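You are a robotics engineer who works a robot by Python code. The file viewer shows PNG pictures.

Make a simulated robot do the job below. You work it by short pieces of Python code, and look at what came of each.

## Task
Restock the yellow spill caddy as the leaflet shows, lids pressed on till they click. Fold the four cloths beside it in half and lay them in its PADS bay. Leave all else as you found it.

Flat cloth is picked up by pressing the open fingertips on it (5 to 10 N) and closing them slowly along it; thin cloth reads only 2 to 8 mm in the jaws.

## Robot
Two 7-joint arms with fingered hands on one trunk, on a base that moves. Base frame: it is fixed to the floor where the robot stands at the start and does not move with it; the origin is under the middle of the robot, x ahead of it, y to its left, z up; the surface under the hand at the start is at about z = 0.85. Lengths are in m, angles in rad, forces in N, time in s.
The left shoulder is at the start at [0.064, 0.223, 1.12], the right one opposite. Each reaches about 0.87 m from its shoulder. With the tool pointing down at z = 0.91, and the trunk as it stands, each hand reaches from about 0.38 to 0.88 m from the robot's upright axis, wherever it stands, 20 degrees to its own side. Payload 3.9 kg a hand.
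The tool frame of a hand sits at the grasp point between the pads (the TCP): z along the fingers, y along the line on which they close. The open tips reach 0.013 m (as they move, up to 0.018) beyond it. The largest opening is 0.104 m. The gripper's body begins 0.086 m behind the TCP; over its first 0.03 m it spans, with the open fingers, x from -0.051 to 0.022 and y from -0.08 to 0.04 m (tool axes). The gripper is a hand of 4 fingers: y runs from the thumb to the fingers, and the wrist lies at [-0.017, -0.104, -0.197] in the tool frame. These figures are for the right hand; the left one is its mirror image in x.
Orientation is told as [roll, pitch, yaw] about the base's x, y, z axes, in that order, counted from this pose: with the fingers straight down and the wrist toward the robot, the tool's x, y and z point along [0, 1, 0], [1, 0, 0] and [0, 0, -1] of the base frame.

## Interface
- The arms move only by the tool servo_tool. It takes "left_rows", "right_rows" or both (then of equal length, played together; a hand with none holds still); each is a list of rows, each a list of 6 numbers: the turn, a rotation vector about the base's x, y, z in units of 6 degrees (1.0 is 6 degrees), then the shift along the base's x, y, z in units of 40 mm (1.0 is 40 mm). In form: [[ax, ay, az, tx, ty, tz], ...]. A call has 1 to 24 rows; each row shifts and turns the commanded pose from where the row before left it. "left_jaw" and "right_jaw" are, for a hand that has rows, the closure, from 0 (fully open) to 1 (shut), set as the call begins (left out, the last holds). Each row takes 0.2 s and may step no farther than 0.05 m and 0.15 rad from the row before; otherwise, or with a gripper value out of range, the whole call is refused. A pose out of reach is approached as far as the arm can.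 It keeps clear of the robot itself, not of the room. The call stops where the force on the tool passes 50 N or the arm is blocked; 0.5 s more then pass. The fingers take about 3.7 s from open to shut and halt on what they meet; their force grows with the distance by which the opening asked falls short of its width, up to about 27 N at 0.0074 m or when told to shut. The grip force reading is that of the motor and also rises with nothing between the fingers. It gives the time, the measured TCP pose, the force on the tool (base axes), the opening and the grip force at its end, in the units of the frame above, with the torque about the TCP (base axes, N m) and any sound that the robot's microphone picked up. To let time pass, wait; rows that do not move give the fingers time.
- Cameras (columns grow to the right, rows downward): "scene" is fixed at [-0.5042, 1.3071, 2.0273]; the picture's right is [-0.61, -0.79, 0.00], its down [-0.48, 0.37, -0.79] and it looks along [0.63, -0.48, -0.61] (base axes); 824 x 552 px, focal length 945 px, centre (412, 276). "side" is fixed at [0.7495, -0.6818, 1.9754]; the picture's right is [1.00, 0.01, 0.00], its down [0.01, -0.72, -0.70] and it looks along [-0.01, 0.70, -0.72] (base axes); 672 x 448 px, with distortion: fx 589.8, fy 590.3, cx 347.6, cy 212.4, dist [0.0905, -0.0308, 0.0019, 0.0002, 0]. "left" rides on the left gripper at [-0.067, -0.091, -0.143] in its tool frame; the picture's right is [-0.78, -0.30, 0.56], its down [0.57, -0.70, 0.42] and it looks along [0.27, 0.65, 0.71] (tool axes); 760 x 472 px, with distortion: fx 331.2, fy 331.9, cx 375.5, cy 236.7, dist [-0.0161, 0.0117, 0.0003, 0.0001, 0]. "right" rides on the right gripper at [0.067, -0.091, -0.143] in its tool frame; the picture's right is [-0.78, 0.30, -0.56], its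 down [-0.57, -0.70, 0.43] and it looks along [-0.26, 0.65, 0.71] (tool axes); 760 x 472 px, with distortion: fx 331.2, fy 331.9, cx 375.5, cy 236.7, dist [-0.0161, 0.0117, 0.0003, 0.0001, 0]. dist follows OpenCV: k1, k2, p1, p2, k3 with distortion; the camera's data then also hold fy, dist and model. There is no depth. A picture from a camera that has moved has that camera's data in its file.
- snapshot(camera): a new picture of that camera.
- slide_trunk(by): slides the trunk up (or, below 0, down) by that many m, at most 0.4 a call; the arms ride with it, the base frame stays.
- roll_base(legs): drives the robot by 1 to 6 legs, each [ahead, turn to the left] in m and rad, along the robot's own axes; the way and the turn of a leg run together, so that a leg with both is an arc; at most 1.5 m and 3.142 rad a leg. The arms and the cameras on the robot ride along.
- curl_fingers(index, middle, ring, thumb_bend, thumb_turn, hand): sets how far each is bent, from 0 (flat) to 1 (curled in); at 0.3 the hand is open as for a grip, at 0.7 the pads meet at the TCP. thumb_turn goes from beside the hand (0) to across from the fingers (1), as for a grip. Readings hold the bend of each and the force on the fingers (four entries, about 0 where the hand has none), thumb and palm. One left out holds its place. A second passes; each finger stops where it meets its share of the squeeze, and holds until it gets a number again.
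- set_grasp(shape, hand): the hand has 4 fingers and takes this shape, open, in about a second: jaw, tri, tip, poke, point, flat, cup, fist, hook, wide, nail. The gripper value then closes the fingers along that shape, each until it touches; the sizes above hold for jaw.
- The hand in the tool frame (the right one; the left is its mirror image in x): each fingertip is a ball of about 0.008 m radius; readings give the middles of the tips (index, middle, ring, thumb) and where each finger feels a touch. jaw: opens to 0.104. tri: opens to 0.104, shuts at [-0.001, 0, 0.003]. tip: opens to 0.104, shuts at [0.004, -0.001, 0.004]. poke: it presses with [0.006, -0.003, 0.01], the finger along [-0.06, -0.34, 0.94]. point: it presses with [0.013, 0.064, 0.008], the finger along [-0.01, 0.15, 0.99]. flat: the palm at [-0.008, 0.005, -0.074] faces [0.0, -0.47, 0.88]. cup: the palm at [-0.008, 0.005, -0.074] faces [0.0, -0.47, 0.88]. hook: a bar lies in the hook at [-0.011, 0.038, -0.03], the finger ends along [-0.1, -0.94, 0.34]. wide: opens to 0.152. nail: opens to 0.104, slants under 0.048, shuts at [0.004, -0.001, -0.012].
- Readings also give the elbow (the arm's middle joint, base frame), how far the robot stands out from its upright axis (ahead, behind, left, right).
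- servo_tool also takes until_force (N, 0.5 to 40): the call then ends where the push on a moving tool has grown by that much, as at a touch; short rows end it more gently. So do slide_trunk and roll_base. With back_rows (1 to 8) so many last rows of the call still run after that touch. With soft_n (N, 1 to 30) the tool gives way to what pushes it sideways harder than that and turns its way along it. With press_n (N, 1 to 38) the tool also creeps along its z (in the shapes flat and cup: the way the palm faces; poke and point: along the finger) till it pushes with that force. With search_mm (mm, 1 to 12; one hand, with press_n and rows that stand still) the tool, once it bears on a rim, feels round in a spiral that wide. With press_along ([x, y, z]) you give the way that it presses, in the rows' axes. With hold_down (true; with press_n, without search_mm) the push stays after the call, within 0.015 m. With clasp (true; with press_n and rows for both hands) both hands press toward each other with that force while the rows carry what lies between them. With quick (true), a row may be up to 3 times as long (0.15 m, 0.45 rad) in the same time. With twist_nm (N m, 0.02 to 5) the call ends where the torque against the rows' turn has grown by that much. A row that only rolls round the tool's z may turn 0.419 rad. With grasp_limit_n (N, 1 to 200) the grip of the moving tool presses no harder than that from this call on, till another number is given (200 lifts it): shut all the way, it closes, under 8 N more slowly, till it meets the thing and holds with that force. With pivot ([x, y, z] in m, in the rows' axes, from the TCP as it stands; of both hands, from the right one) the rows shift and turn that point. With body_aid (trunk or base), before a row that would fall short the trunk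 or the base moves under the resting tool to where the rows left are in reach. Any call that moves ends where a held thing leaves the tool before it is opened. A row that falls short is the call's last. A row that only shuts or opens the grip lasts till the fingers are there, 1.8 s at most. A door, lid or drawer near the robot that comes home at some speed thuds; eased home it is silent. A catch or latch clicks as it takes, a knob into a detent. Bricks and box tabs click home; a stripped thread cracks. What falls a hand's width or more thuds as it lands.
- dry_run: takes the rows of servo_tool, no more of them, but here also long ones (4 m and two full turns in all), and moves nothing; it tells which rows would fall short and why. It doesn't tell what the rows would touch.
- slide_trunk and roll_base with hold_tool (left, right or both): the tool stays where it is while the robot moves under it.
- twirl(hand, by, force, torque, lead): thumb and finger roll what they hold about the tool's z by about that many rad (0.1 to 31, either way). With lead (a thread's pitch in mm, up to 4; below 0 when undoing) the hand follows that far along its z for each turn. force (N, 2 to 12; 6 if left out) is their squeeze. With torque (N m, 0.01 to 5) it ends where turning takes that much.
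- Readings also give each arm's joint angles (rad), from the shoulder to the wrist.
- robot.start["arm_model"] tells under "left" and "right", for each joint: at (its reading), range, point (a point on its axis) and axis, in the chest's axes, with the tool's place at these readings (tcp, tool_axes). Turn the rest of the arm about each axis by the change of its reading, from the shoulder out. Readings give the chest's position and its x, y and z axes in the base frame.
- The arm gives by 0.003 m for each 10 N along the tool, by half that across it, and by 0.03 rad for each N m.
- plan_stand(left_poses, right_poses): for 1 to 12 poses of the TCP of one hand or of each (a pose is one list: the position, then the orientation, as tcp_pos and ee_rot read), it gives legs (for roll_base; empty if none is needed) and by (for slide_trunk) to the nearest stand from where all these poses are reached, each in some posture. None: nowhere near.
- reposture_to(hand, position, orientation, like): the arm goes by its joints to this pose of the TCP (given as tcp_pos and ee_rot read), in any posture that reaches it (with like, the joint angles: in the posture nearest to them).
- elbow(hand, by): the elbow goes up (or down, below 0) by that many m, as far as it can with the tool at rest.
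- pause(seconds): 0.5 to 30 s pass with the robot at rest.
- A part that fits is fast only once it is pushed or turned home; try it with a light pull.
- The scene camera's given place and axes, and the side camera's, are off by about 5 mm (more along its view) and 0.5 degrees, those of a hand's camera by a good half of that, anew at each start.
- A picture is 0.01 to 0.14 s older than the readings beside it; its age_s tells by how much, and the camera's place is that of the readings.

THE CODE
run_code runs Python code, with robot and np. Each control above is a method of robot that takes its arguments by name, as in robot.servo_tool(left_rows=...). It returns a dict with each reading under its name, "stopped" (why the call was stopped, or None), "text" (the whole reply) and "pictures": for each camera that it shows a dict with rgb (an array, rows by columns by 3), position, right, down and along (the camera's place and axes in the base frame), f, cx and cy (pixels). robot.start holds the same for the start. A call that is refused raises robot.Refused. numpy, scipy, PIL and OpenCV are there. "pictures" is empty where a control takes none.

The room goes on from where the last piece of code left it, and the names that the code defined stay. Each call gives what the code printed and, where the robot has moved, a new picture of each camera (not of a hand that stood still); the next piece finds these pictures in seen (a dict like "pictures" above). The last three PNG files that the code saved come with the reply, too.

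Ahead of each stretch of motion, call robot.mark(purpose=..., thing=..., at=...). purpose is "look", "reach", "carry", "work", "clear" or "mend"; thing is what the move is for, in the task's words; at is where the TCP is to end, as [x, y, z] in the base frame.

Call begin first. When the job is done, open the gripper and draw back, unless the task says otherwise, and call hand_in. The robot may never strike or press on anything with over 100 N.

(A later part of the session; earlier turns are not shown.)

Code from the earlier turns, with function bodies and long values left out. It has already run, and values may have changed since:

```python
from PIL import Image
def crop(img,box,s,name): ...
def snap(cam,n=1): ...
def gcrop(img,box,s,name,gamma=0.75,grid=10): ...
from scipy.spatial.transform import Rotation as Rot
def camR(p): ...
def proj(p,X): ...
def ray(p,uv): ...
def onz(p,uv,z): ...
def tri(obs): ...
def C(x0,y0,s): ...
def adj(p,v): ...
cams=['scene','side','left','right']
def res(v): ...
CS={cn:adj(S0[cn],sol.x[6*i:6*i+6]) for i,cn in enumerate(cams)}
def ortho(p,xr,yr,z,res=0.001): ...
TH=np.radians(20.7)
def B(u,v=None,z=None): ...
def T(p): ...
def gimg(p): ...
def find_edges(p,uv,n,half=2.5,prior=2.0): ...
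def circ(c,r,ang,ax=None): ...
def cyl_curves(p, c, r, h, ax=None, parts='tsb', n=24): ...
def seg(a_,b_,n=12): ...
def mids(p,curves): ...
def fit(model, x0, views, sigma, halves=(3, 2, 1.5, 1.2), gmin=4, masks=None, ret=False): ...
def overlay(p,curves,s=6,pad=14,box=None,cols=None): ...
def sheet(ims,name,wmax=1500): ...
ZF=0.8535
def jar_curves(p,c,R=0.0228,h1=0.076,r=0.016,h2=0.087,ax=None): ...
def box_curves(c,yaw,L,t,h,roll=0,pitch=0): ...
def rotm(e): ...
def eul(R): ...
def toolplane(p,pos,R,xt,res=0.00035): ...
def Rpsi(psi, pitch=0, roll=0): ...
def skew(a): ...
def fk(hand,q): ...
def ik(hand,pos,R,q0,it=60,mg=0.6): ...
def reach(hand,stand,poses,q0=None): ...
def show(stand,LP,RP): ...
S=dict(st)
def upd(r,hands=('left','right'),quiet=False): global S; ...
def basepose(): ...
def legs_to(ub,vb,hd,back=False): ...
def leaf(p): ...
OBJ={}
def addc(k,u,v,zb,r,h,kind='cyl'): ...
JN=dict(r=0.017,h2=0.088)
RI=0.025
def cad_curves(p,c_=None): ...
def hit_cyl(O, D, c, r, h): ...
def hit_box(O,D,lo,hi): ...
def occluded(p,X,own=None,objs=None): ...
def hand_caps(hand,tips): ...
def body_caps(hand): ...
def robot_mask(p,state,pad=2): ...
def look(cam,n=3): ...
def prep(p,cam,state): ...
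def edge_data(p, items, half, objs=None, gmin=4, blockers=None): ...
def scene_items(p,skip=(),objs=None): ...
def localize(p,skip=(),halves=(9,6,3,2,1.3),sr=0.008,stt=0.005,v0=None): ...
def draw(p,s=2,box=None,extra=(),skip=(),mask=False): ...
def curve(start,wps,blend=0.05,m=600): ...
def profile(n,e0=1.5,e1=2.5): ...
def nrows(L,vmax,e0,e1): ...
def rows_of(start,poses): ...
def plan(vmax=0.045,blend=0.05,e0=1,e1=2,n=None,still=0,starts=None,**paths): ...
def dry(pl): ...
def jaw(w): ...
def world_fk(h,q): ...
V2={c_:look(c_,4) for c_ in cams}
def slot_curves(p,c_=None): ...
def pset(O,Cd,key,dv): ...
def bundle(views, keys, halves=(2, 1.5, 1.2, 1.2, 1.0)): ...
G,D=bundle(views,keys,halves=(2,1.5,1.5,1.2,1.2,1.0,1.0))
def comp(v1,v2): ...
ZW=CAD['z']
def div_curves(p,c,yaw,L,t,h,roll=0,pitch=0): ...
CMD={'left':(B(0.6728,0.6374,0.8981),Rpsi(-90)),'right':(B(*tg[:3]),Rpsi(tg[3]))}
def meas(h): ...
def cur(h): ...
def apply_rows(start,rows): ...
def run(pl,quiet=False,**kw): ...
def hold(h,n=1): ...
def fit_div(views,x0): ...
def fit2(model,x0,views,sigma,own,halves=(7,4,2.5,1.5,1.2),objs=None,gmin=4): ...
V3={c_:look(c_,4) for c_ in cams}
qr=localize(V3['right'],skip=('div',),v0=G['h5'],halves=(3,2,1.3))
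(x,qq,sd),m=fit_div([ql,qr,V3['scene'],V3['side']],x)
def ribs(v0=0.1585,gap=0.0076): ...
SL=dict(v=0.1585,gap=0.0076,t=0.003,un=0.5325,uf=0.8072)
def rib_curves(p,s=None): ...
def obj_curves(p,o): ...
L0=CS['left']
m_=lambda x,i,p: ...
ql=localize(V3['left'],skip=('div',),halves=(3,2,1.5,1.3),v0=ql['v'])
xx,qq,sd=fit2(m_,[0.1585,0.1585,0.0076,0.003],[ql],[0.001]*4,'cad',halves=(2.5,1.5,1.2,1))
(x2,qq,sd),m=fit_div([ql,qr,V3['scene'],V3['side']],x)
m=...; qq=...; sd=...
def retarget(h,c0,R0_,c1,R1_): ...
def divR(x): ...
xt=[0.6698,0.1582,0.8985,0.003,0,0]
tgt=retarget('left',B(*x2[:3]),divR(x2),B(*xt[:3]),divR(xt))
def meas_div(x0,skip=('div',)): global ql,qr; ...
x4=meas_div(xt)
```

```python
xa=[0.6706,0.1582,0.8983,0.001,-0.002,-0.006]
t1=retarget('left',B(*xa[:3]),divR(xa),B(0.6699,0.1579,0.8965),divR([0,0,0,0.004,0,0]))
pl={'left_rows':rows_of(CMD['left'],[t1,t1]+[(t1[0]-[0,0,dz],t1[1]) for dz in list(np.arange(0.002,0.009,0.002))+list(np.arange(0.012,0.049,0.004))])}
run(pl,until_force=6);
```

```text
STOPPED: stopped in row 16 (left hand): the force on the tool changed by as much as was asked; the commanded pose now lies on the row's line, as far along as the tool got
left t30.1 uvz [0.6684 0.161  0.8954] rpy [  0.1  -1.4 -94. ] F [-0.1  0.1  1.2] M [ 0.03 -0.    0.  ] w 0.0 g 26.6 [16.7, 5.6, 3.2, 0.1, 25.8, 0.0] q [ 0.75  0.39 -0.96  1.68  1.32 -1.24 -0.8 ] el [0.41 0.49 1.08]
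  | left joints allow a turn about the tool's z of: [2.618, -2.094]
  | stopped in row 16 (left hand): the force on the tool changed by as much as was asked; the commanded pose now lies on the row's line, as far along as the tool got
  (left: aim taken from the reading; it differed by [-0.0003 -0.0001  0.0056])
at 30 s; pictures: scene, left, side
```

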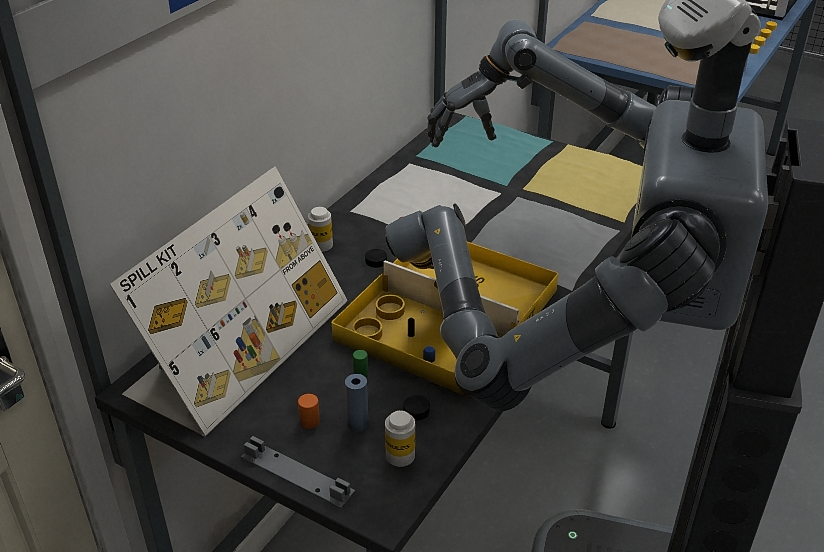

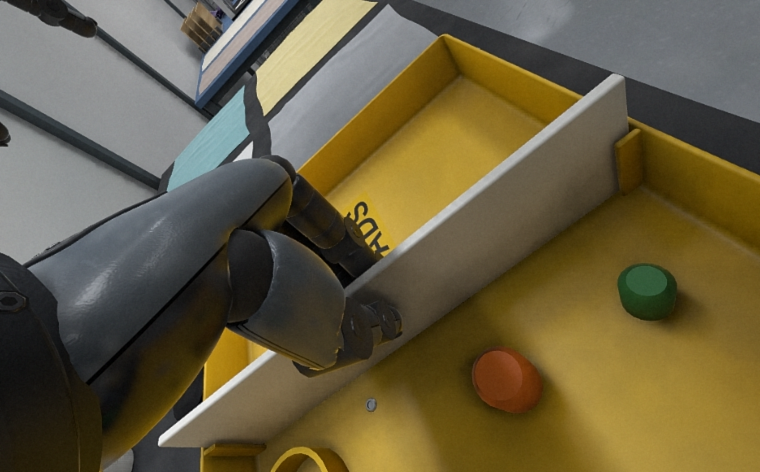

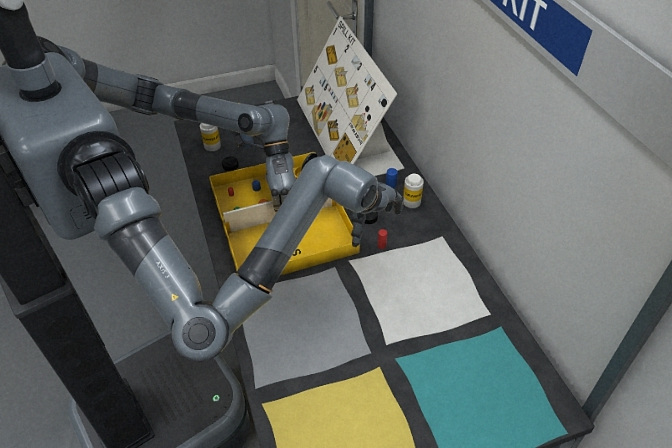

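```python
OBJ['div'].update(c=B(0.6699,0.1582,0.854),yaw=TH+0.003,roll=0,pitch=0)
robot.mark(purpose='clear',thing='divider',at=B(0.668,0.161,1.0).tolist())
run(hold('left'),left_jaw=jaw(0.035))
pl=plan(e0=1,e1=2,left=[(B(0.665,0.163,1.03),None,0.07),(B(0.557,0.515,1.03),Rpsi(-80),0.04),(B(0.557,0.518,0.985),Rpsi(-80))],
        right=[(B(0.95,0.03,1.06),Rpsi(20),0.08),(B(1.012,0.098,0.985),Rpsi(15))])
r=dry(pl)
if 'every row is in reach' in r['text'] and 'short' not in r['text']:
    robot.mark(purpose='reach',thing='granules jars',at=B(0.557,0.515,0.915).tolist())
    run(pl)
    upd(robot.set_grasp(shape='tri',hand='left'),['left']); upd(robot.set_grasp(shape='tri',hand='right'),['right'])
    print(S['left_fingertips'],S['left_bend'])
```

```text
left t32.1 uvz [0.6687 0.161  0.8951] rpy [  0.1  -1.4 -94. ] F [ 0.1 -0.   0.1] M [0.01 0.01 0.  ] w 0.0354 g 0.0 [0.0, 0.1, 0.0, 0.0, 0.0, 0.0] q [ 0.75  0.39 -0.96  1.68  1.32 -1.24 -0.8 ] el [0.41 0.49 1.08]
  | left joints allow a turn about the tool's z of: [2.618, -2.094]
DRY {'left_rows': 13, 'right_rows': 13} every row is in reach
left fingertips at the last pose, as now bent (base frame): [[0.344, 0.655, 0.981], [0.36, 0.666, 0.981], [0.378, 0.677, 0.985], [0.324, 0.705, 0.982]]
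right fingertips at the last pose, as now bent (base frame): [[0.953, 0.493, 0.982], [0.967, 0.475, 0.981], [0.981, 0.456, 0.985], [0.863, 0.414, 0.984]]
left t35.2 uvz [0.5572 0.5188 0.9849] rpy [ -0.1  -0.3 -79.6] F [-0.1 -0.4  0.1] M [ 0.06 -0.02  0.  ] w 0.0354 g 0.0 [0.0, 0.1, 0.0, 0.0, 0.0, 0.0] q [ 0.16  1.14 -0.13  2.03  1.79 -1.5  -1.1 ] el [0.2  0.63 1.15]
right t35.2 uvz [1.0117 0.0975 0.9851] rpy [-0.2 -0.3 15.3] F [0.2 0.2 0. ] M [-0.02  0.03 -0.01] w 0.1038 g 0.0 [0.0, 0.1, 0.1, 0.0, 0.0, 0.0] q [ 0.83  0.56 -0.5   1.17  0.56 -1.14  0.46] el [ 0.6  -0.1   1.13]
  | left joints allow a turn about the tool's z of: [2.443, -2.618]
  | right joints allow a turn about the tool's z of: [1.222, -0.873]
left t36.1 uvz [0.5574 0.5186 0.9852] rpy [ -0.1  -0.3 -79.6] F [0.1 0.1 0.2] M [ 0.02  0.02 -0.01] w 0.0954 g 0.0 [0.0, 0.0, 0.0, 0.1, 0.0, 0.0] q [ 0.16  1.14 -0.13  2.03  1.79 -1.5  -1.1 ] el [0.2  0.63 1.15]
right t37.3 uvz [1.0117 0.0976 0.9851] rpy [-0.2 -0.3 15.2] F [ 0.   0.1 -0.2] M [-0.01 -0.01 -0.01] w 0.1038 g 0.0 [0.0, 0.1, 0.0, 0.1, 0.1, 0.0] q [ 0.83  0.56 -0.5   1.17  0.56 -1.14  0.46] el [ 0.6  -0.1   1.13]
[[-0.0122, 0.0566, 0.0029], [0.0117, 0.06, 0.0034], [0.0307, -0.0069, -0.054], [0.0002, -0.0607, 0.0015]] [0.31, 0.3, 0.95, 0.36, 0.98]
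at 38 s; pictures: scene, right, left, side
```

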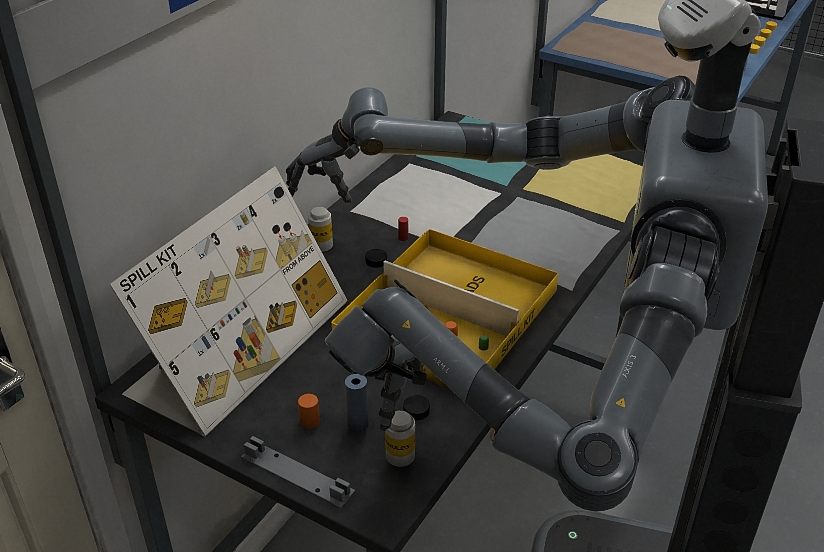

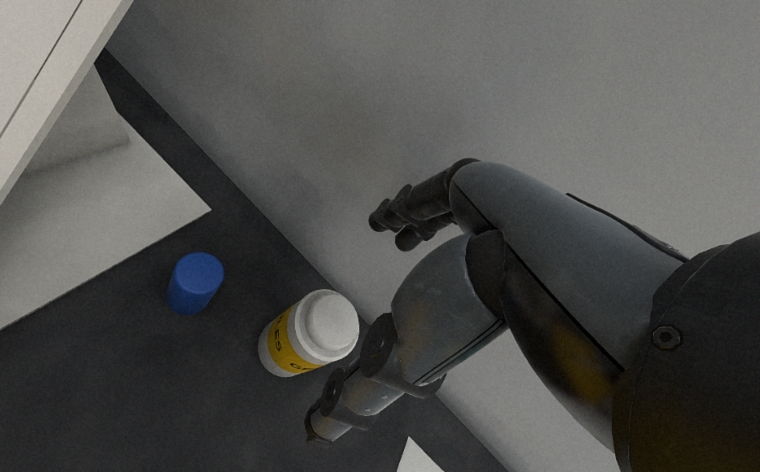

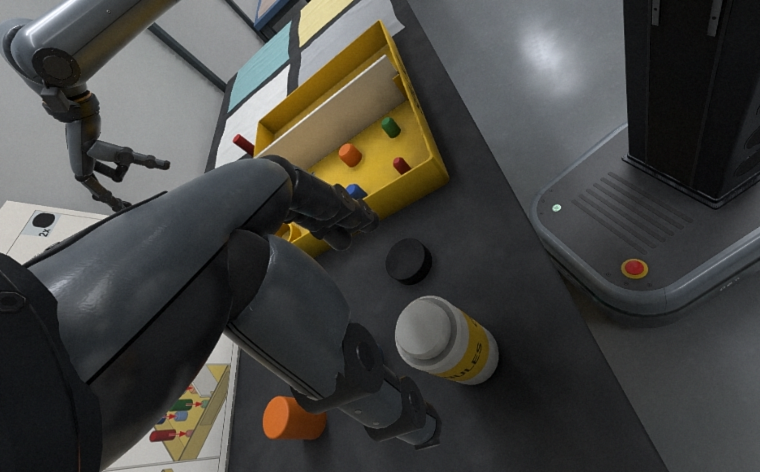

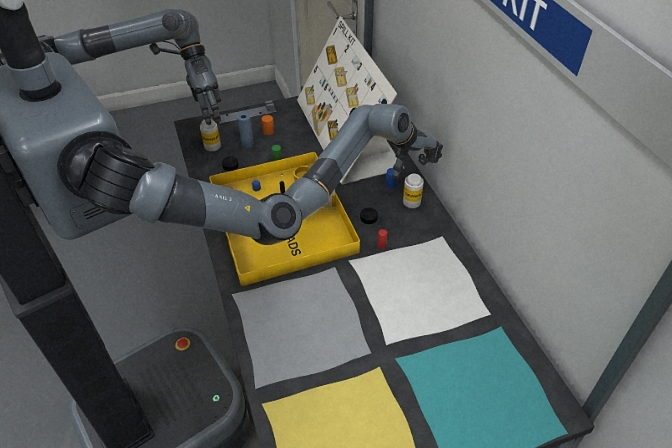

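```python
def tool_true(q):
    # the tool's pose in my model's frame, as carried by the localized camera (nominal mount)
    R=Rot.from_rotvec(q['v'][:3]).as_matrix(); p0=q['position']-q['v'][3:]
    return q['position']+R@(q['tcp']-p0),R@q['R']
# where did the divider's mid plane lie in the left tool frame (by camera), against the finger readings
pt,Rt=tool_true(ql); nrm=divR(x4)[:,1]; print('plane y at the tips',(nrm@(B(*x4[:3])-pt-Rt@[0.0005,0,0.003]))/(nrm@Rt[:,1]),'fingers say -0.003')
def hand_caps(hand,tips):
    s=1 if hand=='right' else -1; caps=[]
    for i,xm in enumerate((0.012,-0.011,-0.035)):
        tp=np.array(tips[i]); f_=np.clip((0.06-tp[1])/0.052,-0.5,1.3)
        M=np.array([s*xm,0.03,-0.08]); Pp=np.array([(s*xm+tp[0])/2,0.054-0.018*f_,-0.042+0.008*f_]); Dd=np.array([tp[0],0.061-0.038*f_,-0.018+0.007*f_])
        if tp[2]<-0.03: Pp=np.array([s*xm,0.025,-0.035]); Dd=np.array([tp[0],0.002,-0.036])
        caps+=[(M,Pp,0.011),(Pp,Dd,0.0105),(Dd,tp,0.009)]
    tp=np.array(tips[3]); f_=(tp[1]+0.06)/0.051
    M=np.array([s*0.005,-0.04,-0.095]); Pp=np.array([s*0.003,-0.05+0.015*f_,-0.05]); Dd=np.array([0,-0.056+0.032*f_,-0.022])
    caps+=[(M,Pp,0.016),(Pp,Dd,0.013),(Dd,tp,0.010)]
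    return caps
LV={'left':None,'right':None}
def where(h,skip=(),n=3,**kw):
    p=look(h,n); q=localize(p,skip=skip,**kw); pt,Rt=tool_true(q)
    print(h,q['q'],'rot',T(q['v'][:3]),'cam shift',T(q['v'][3:]),'tcp true-told',T(pt-p['tcp'])); LV[h]=q; return q
def in_tool(q,X):
    pt,Rt=tool_true(q); return Rt.T@(np.array(X)-pt)
ql=where('left'); qr=where('right')
print(in_tool(ql,OBJ['jar1']['c']+[0,0,0.06]),in_tool(qr,OBJ['jar2']['c']+[0,0,0.06]))
sheet([draw(ql,2,box=(200,0,560,472)),draw(qr,2,box=(120,150,500,472))],'c1.png',1540)
print(S['left_fingertips'],S['right_fingertips'])
```

```text
plane y at the tips -0.002535797716383517 fingers say -0.003
left (365, 0.23, 0.82) rot [-0.0094 -0.0062  0.001 ] cam shift [-0.0012 -0.0031 -0.0018] tcp true-told [-0.0002 -0.0044 -0.0005]
right (130, 0.25, 0.89) rot [ 0.0071 -0.0045 -0.0016] cam shift [-0.0027 -0.0004 -0.0001] tcp true-told [-0.0021  0.0004  0.    ]
[ 0.0002 -0.0019  0.0741] [-0.0012  0.0042  0.0747]
[[-0.0122, 0.0566, 0.0029], [0.0117, 0.06, 0.0034], [0.0307, -0.0069, -0.054], [0.0002, -0.0607, 0.0015]] [[0.0124, 0.0592, 0.0026], [-0.0111, 0.0601, 0.0037], [-0.0292, -0.0078, -0.0516], [0.0004, -0.0596, 0.0016]]
at 42 s; pictures: c1.png
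```

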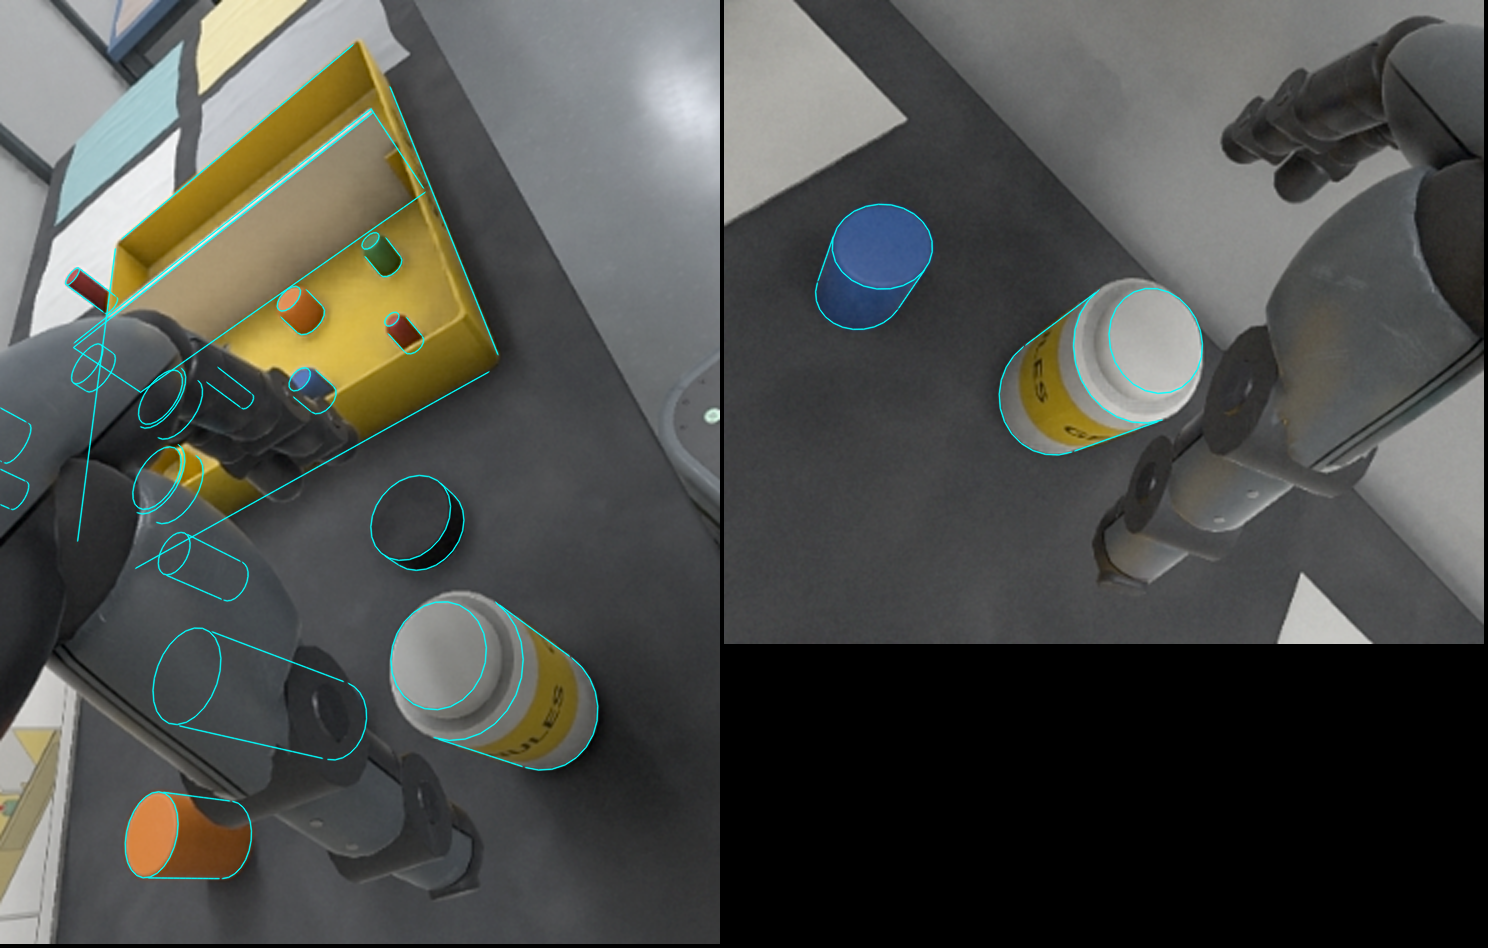

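```python
def grasp_pose(h,q,X,off=(0.001,0.0005)):
    # command that brings the point X (model frame) to (off,0) in the tool, keeping the orientation
    s=1 if h=='left' else -1
    pt,Rt=tool_true(q); want=np.array(X)-Rt@[s*off[0],off[1],0]
    return CMD[h][0]+(want-pt),CMD[h][1]
gl=grasp_pose('left',ql,OBJ['jar1']['c']+[0,0,0.063]); gr=grasp_pose('right',qr,OBJ['jar2']['c']+[0,0,0.063])
print(T(gl[0]),T(gr[0]))
run(plan(vmax=0.018,blend=0.01,left=[(gl[0]+[0,0,0.05],None),gl],right=[(gr[0]+[0,0,0.05],None),gr]),left_jaw=jaw(0.072),right_jaw=jaw(0.072))
run({**hold('left'),**hold('right')},left_jaw=1.0,right_jaw=1.0,grasp_limit_n=15)
print(S['left_fingertips'],S['right_fingertips'])
```

```text
[0.5562 0.5191 0.9139] [1.0164 0.0992 0.9134]
left t46.1 uvz [0.5564 0.5196 0.9135] rpy [ -0.2  -0.3 -79.7] F [-0.2  0.1 -0.1] M [-0.01 -0.04  0.03] w 0.0708 g 0.1 [0.1, 0.0, 0.0, 0.0, 0.0, 0.0] q [ 0.13  1.06 -0.25  1.94  1.67 -1.42 -1.21] el [0.2  0.62 1.13]
right t46.1 uvz [1.0165 0.0991 0.9133] rpy [-0.2 -0.4 15.2] F [0.  0.1 0. ] M [-0.02  0.02  0.  ] w 0.0702 g 0.0 [0.0, 0.0, 0.1, 0.1, 0.0, 0.0] q [ 0.81  0.49 -0.54  0.99  0.52 -0.96  0.45] el [ 0.6  -0.08  1.12]
  | left joints allow a turn about the tool's z of: [2.443, -3.316]
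  | right joints allow a turn about the tool's z of: [1.047, -0.698]
left t48.0 uvz [0.5565 0.5195 0.9138] rpy [ -0.2  -0.2 -79.7] F [ 0.1 -0.3 -0.1] M [ 0.01 -0.    0.  ] w 0.0414 g 14.9 [7.1, 7.0, 0.0, 0.0, 13.5, 0.0] q [ 0.13  1.06 -0.25  1.95  1.67 -1.42 -1.2 ] el [0.2  0.62 1.13]
right t48.0 uvz [1.0164 0.0988 0.9132] rpy [-0.2 -0.3 15.2] F [-0.1  0.   0. ] M [-0.01  0.    0.  ] w 0.0399 g 15.1 [6.9, 7.4, 0.0, 0.0, 14.2, 0.1] q [ 0.81  0.49 -0.54  0.99  0.52 -0.96  0.45] el [ 0.6  -0.08  1.11]
  | left joints allow a turn about the tool's z of: [2.443, -3.316]
  | right joints allow a turn about the tool's z of: [1.047, -0.698]
[[-0.0088, 0.027, 0.0036], [0.0111, 0.0269, 0.0039], [0.0292, -0.0063, -0.0585], [-0.0003, -0.0302, 0.0018]] [[0.0096, 0.0266, 0.0037], [-0.0113, 0.0268, 0.0037], [-0.0306, -0.0061, -0.0585], [-0.0001, -0.0296, 0.0029]]
at 48 s; pictures: scene, right, left, side
```

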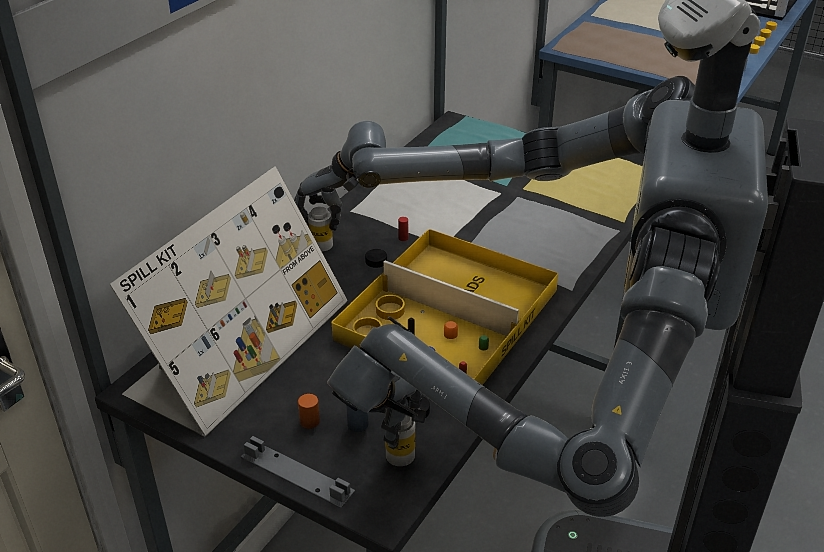

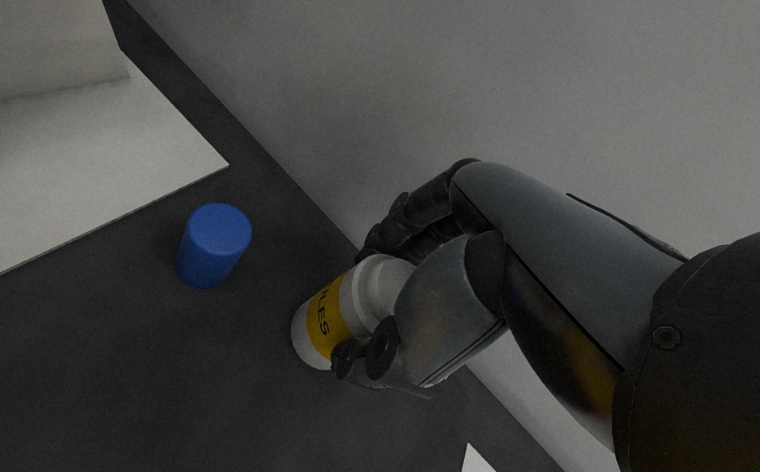

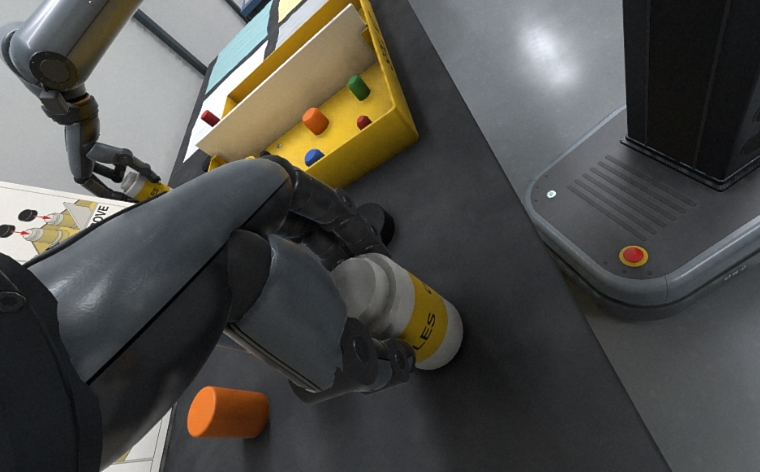

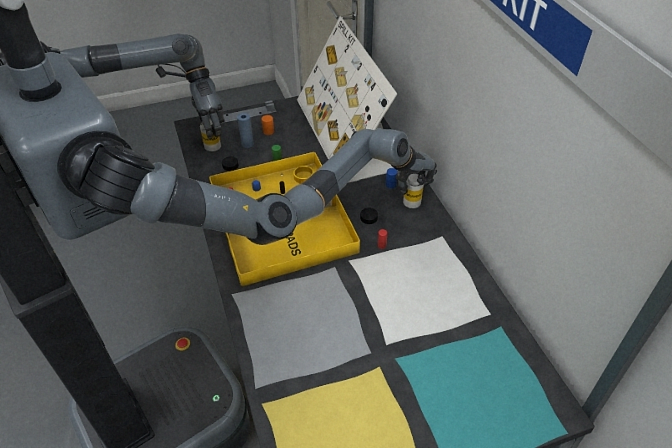

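```python
o=OBJ['jar1']
m_=lambda x,i,p: cyl_curves(p,o['c']+[0,0,x[0]],o['r'],x[1]-x[0],parts='bn')
xx,qq,sd=fit2(m_,[0.022,0.06],[adj(V2['left'],G['h4'])],[0.004,0.004],'jar1',halves=(6,4,2,1.5)); print('label',xx,qq); LAB=xx
def held_curves(p,k,c,ax):
    o=OBJ[k]
    if o['kind']=='jar': return jar_curves(p,c,o['r'],o['h'],JN['r'],JN['h2'],ax)+cyl_curves(p,c+ax*LAB[0],o['r'],LAB[1]-LAB[0],ax,parts='bn')+cyl_curves(p,c,o['r'],o['h'],ax,parts='f')
    out=cyl_curves(p,c,o['r'],o['h'],ax,n=36)
    return out
def axof(x): 
    a_=B(x[3],x[4],1.0); return a_/np.linalg.norm(a_)
def fit_held(k,views,c0,ax0=(0,0,1),sig=(0.002,0.002,0.002,0.03,0.03),halves=(5,3,2,1.3),gmin=4):
    a_=T(ax0); m=lambda x,i,p: held_curves(p,k,B(*x[:3]),axof(x))
    x,qq,sd=fit2(m,np.r_[T(c0),a_[0]/a_[2],a_[1]/a_[2]],views,sig,k,halves=halves,gmin=gmin); return x,qq,sd,m
def tight(p,extra=()):
    # a closer mask of the own hand for a held thing: finger capsules only, plus the thumb's base
    return p
INH={}
def note_inhand(h,k,q,x):
    pt,Rt=tool_true(q); INH[h]=(k,Rt.T@(B(*x[:3])-pt),Rt.T@axof(x)); print('  in hand',INH[h][1],INH[h][2])
ql=where('left',skip=('jar1',),v0=ql['v'],halves=(4,2,1.3)); qr=where('right',skip=('jar2',),v0=qr['v'],halves=(3,2,1.3),sr=0.004)
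ims=[]
for h,k,q in [('left','jar1',ql),('right','jar2',qr)]:
    x,qq,sd,m=fit_held(k,[q],OBJ[k]['c'],sig=(0.002,0.002,0.0004,0.03,0.03)); print(k,x,x[:3]-T(OBJ[k]['c']),qq,sd); note_inhand(h,k,q,x)
    ims.append(draw(q,4,box=(280,220,480,400),extra=m(x,0,q),skip=(k,),mask=True))
sheet(ims,'c2.png',1700)
robot.mark(purpose='carry',thing='granules jar',at=B(0.77,0.293,0.917).tolist())
pL=CMD['left'][0]; pR=CMD['right'][0]
pl=plan(e0=2,e1=3,still=1,left=[(pL+[0,0,0.125],None,0.06),(B(0.770,0.294,1.035),None,0.06),(B(0.770,0.294,0.945),None)],right=[(pR+[0,0,0.11],None,0.06),(B(0.93,0.04,1.025),Rpsi(20))])
r=dry(pl); run(pl);
```

```text
label [0.0246 0.0642] [(24, 0.1)]
left (311, 0.21, 0.81) rot [-0.0099 -0.0073  0.003 ] cam shift [-0.0015 -0.0034 -0.0015] tcp true-told [-0.0003 -0.0046 -0.0001]
right (60, 0.13, 0.9) rot [ 0.0077 -0.0048  0.    ] cam shift [-0.0026  0.0002 -0.0014] tcp true-told [-0.002   0.0013 -0.0012]
jar1 [ 0.5568  0.515   0.8524 -0.0047  0.0032] [-0.0005 -0.      0.0019] [(44, 0.14)] [0.0002 0.0003 0.0008 0.0026 0.0032]
  in hand [ 0.0004 -0.0008  0.0613] [-0.0016  0.011  -0.9999]
jar2 [ 1.0155  0.0982  0.8507 -0.0045  0.0047] [ 0.0007 -0.0002  0.0002] [(47, 0.19)] [0.0002 0.0001 0.0004 0.0026 0.0027]
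  in hand [-0.0023 -0.0003  0.0613] [ 0.0079  0.0085 -0.9999]
DRY {'left_rows': 15, 'right_rows': 15} every row is in reach
left fingertips at the last pose, as now bent (base frame): [[0.623, 0.52, 0.941], [0.64, 0.53, 0.941], [0.639, 0.569, 1.003], [0.601, 0.573, 0.943]]
right fingertips at the last pose, as now bent (base frame): [[0.87, 0.39, 1.021], [0.884, 0.375, 1.021], [0.87, 0.338, 1.084], [0.833, 0.346, 1.022]]
left t51.5 uvz [0.7703 0.294  0.9445] rpy [ -0.3  -0.4 -79.7] F [-0.  -0.1 -1.1] M [ 0.01 -0.01  0.  ] w 0.0393 g 15.2 [7.4, 6.6, 0.0, 0.1, 13.5, 0.0] q [ 0.87  0.47 -0.74  1.42  1.42 -1.33 -0.87] el [0.43 0.51 1.12]
right t51.5 uvz [0.9305 0.0399 1.0252] rpy [-0.1 -0.2 20. ] F [ 0.1  0.2 -1.1] M [-0.02  0.02 -0.01] w 0.0384 g 14.8 [7.1, 7.0, 0.0, 0.0, 13.8, 0.0] q [ 0.54  0.76 -0.32  1.7   0.65 -1.33  0.43] el [ 0.55 -0.18  1.11]
  | left joints allow a turn about the tool's z of: [1.047, -2.793]
  | right joints allow a turn about the tool's z of: [2.269, -1.745]
at 51 s; pictures: scene, right, left, side, c2.png
```

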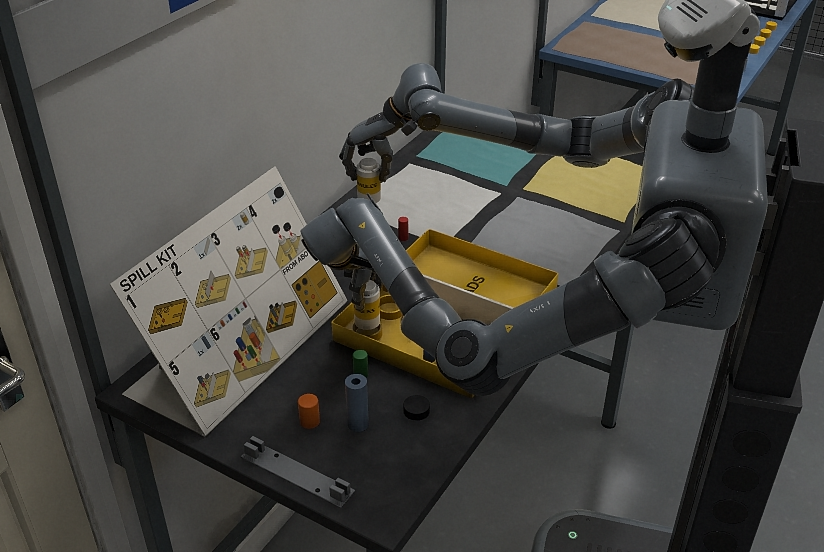

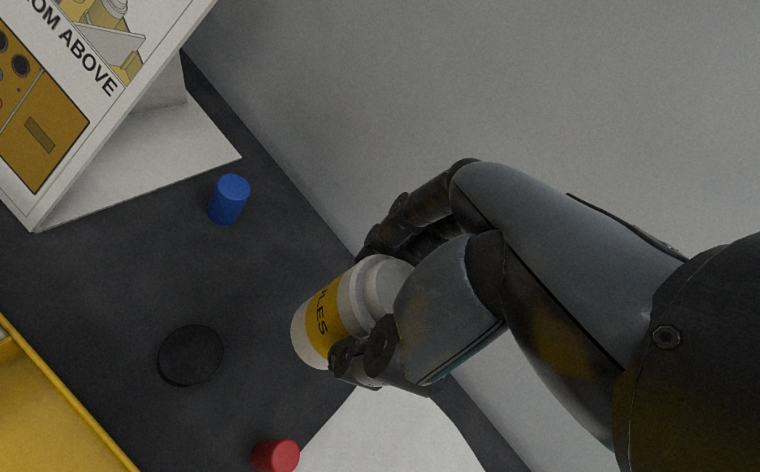

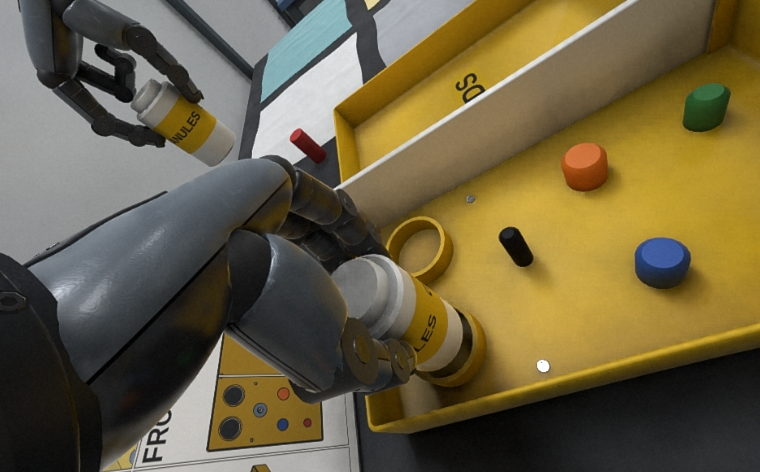

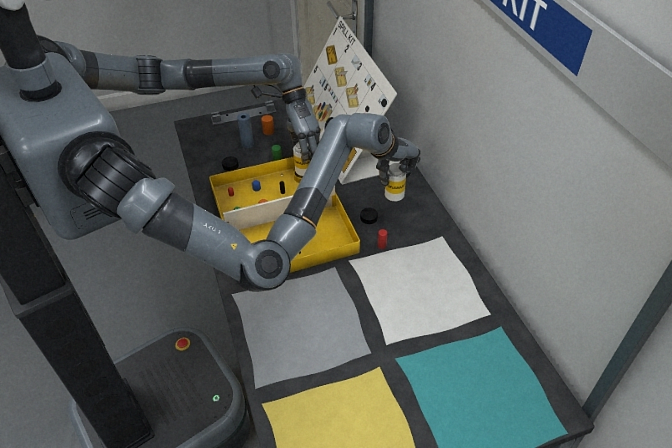

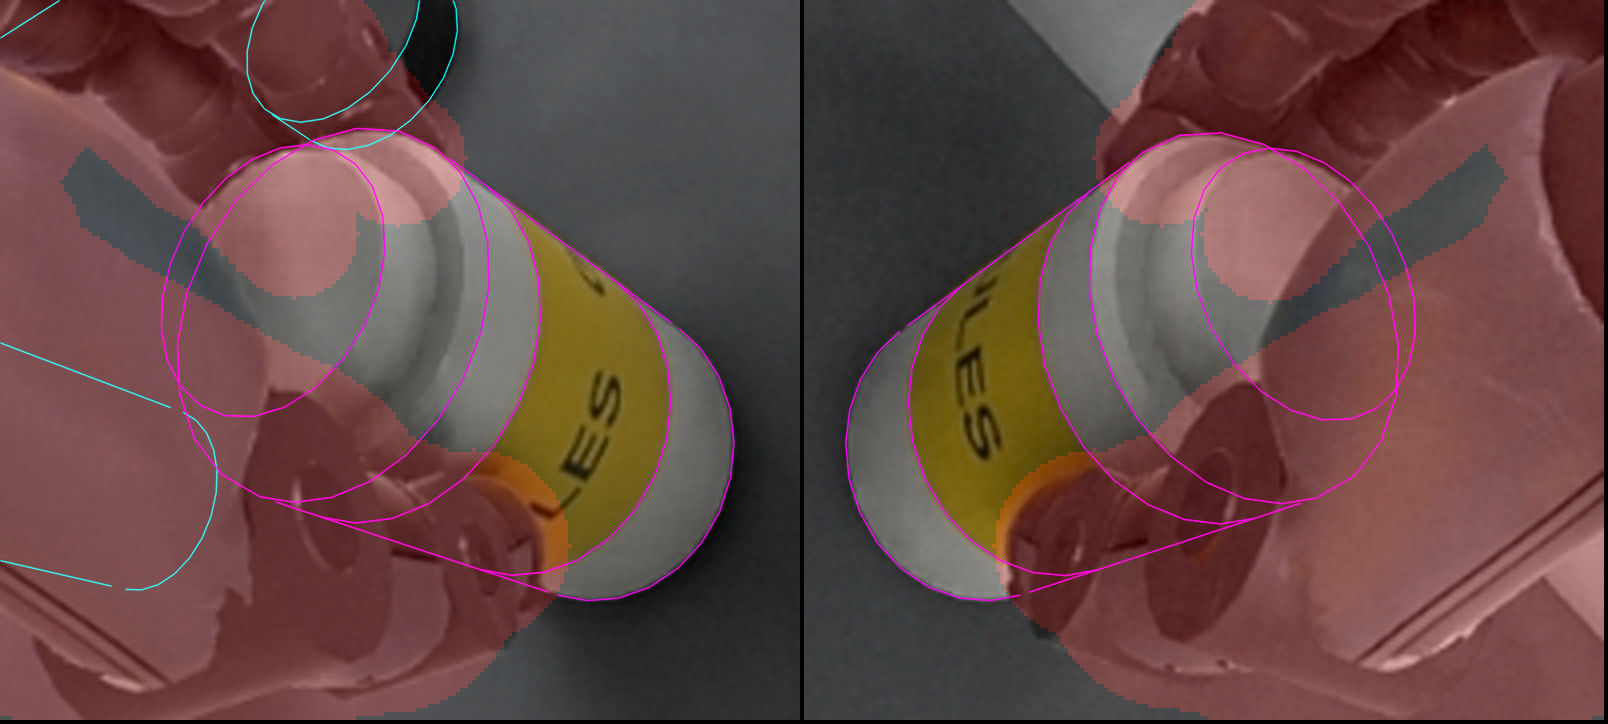

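```python
OBJ['jar1']['r']=0.024; OBJ['jar2']['r']=0.024
def held_guess(h):
    k,c_,a_=INH[h]; p,R=meas(h); return p+R@c_,R@a_
def measure_held(h,skip=(),ext=('scene','side'),box=None,s=4,sig=(0.002,0.002,0.002,0.03,0.03),gmin=4,lh=(9,6,3,2,1.3)):
    k=INH[h][0]
    for hh in INH: OBJ[INH[hh][0]]['c']=held_guess(hh)[0]
    sk=tuple(INH[hh][0] for hh in INH)+tuple(skip)
    q=where(h,skip=sk,v0=LV[h]['v'],halves=lh); pt,Rt=tool_true(q); c0=pt+Rt@INH[h][1]; a0=Rt@INH[h][2]; OBJ[k]['c']=c0
    q=localize(q0:=adj(q,-q['v']),skip=sk,v0=q['v'],halves=(2,1.3)); LV[h]=q
    print('  carried guess',T(c0),T(a0)[:2])
    x1,qq,sd,m=fit_held(k,[q],c0,a0,sig=sig,gmin=gmin); print('  hand cam     ',x1,qq,sd)
    E=[look(c_,3) for c_ in ext]
    x,qq,sd,m=fit_held(k,[q]+E,B(*x1[:3]),axof(x1),sig=sig,halves=(2.5,2,1.3),gmin=gmin); print('  all cams     ',x,qq,sd)
    ims=[draw(q,s,box=box or ((300,200,530,420) if h=='left' else (220,200,450,420)),extra=m(x,0,q),skip=sk)]
    for p in E:
        uv=proj(p,B(*x[:3])+[0,0,0.02])[0].astype(int); ims.append(draw(p,7,box=(uv[0]-25,uv[1]-32,uv[0]+25,uv[1]+28),extra=m(x,0,p),skip=sk))
    sheet(ims,'c1.png',1700); note_inhand(h,k,q,x); return x
x=measure_held('left'); print(T(OBJ['ringB']['c']))
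```

```text
left (346, 0.23, 0.84) rot [-0.0131 -0.0034 -0.0005] cam shift [-0.0008 -0.0041 -0.0012] tcp true-told [-0.0003 -0.006   0.0001]
  carried guess [0.7702 0.2877 0.8833] [0.0007 0.0097]
  hand cam      [ 0.7699  0.2896  0.8853 -0.0149  0.0148] [(49, 0.15)] [0.0003 0.0003 0.001  0.0025 0.0038]
  all cams      [ 0.7707  0.2888  0.8824 -0.0098  0.005 ] [(49, 0.21), (17, 0.15), (26, 0.2)] [0.0001 0.0002 0.0004 0.0024 0.0029]
  in hand [ 0.0011 -0.0019  0.0622] [-0.0126  0.0138 -0.9998]
[0.7698 0.2908 0.8535]
at 51 s; pictures: c1.png
```

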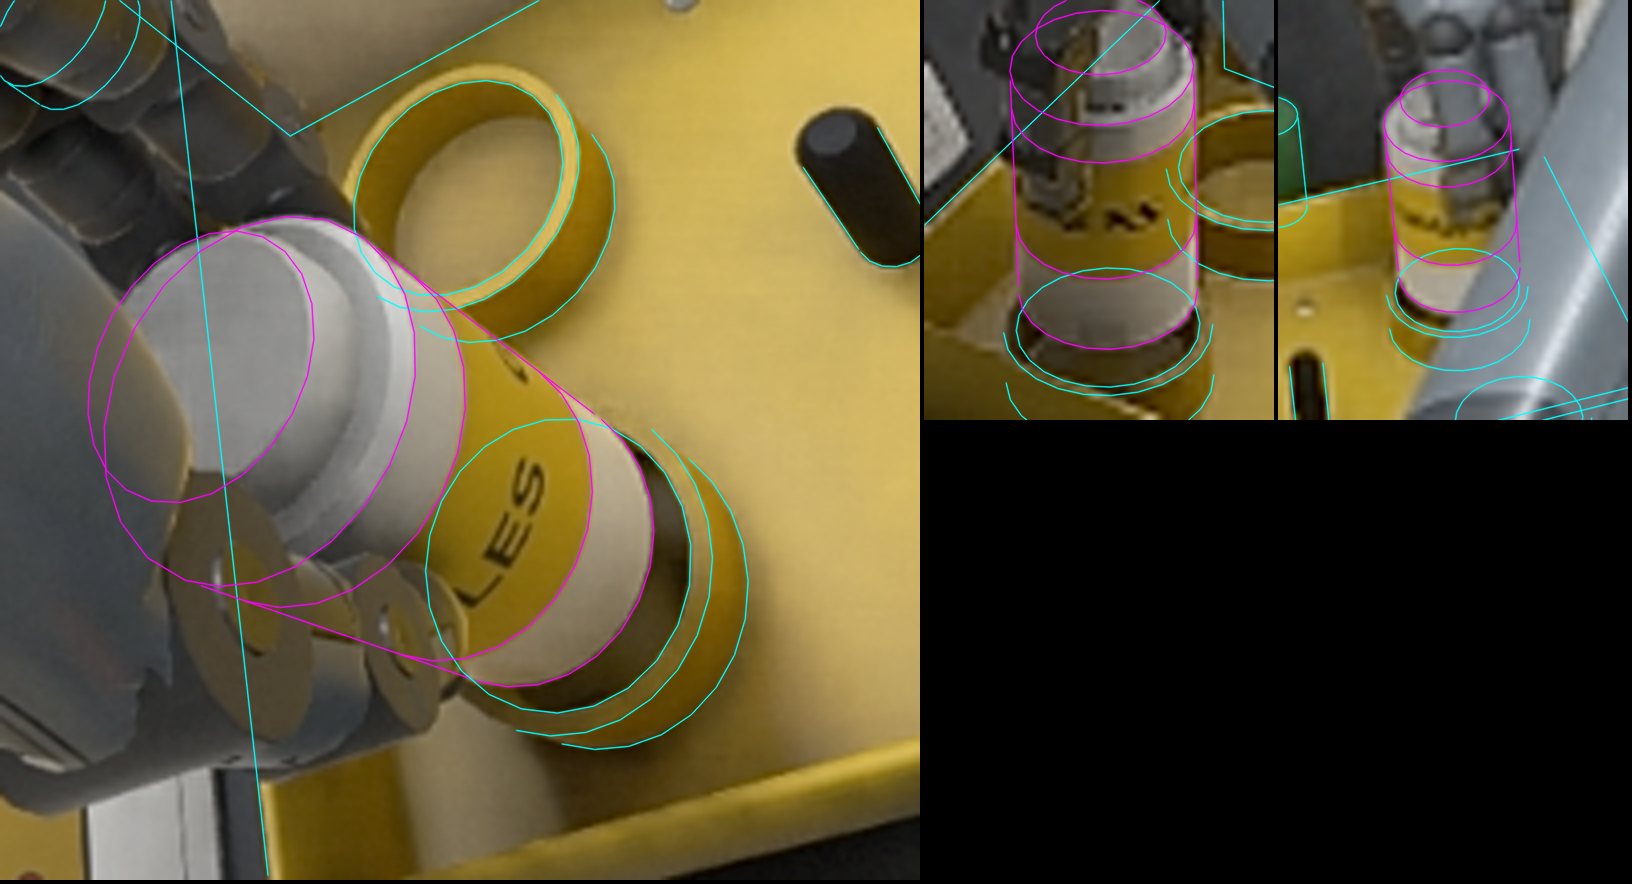

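```python
def align_to(h,x,c1):
    a_=axof(x); w=np.cross(a_,[0,0,1.]); dR=Rot.from_rotvec(w).as_matrix()
    return retarget(h,B(*x[:3]),np.eye(3),np.array(c1),dR)
def insert(h,x,tc,zrim,zend,force=6,step=0.004,over=0.004):
    t1=align_to(h,x,[tc[0],tc[1],zrim+0.003]); D_=zrim+0.003-zend+over
    dz=list(np.arange(0.0025,0.009,0.0025)); dz+=list(np.linspace(dz[-1],D_,max(2,int(np.ceil((D_-dz[-1])/step))+1))[1:])
    mid=((CMD[h][0]+t1[0])/2,t1[1]); mid[0][:2]=t1[0][:2]
    pl={h+'_rows':rows_of(CMD[h],[mid,t1]+[(t1[0]-[0,0,d_],t1[1]) for d_ in dz])}
    z0=meas(h)[0][2]; r=run(pl,until_force=force)
    print('  bottom now at about %.4f (rim %.4f, seat %.4f)'%(x[2]+meas(h)[0][2]-z0,zrim,zend)); return x[2]+meas(h)[0][2]-z0
insert('left',x,OBJ['ringB']['c'],0.8716,ZF);
```

```text
STOPPED: stopped in row 10 (left hand): the force on the tool changed by as much as was asked; the commanded pose now lies on the row's line, as far along as the tool got
left t54.2 uvz [0.7702 0.2959 0.9173] rpy [ -0.5   0.1 -79.7] F [ 0.2 -0.2  1.2] M [-0.02 -0.    0.01] w 0.0399 g 15.1 [7.9, 7.0, 0.0, 0.1, 14.2, 0.0] q [ 0.85  0.45 -0.76  1.37  1.4  -1.3  -0.91] el [0.43 0.5  1.12]
  | left joints allow a turn about the tool's z of: [0.873, -2.967]
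  | stopped in row 10 (left hand): the force on the tool changed by as much as was asked; the commanded pose now lies on the row's line, as far along as the tool got
  (left: aim taken from the reading; it differed by [0.0005 0.0002 0.0051])
  bottom now at about 0.8552 (rim 0.8716, seat 0.8535)
at 54 s; pictures: scene, left, side
```

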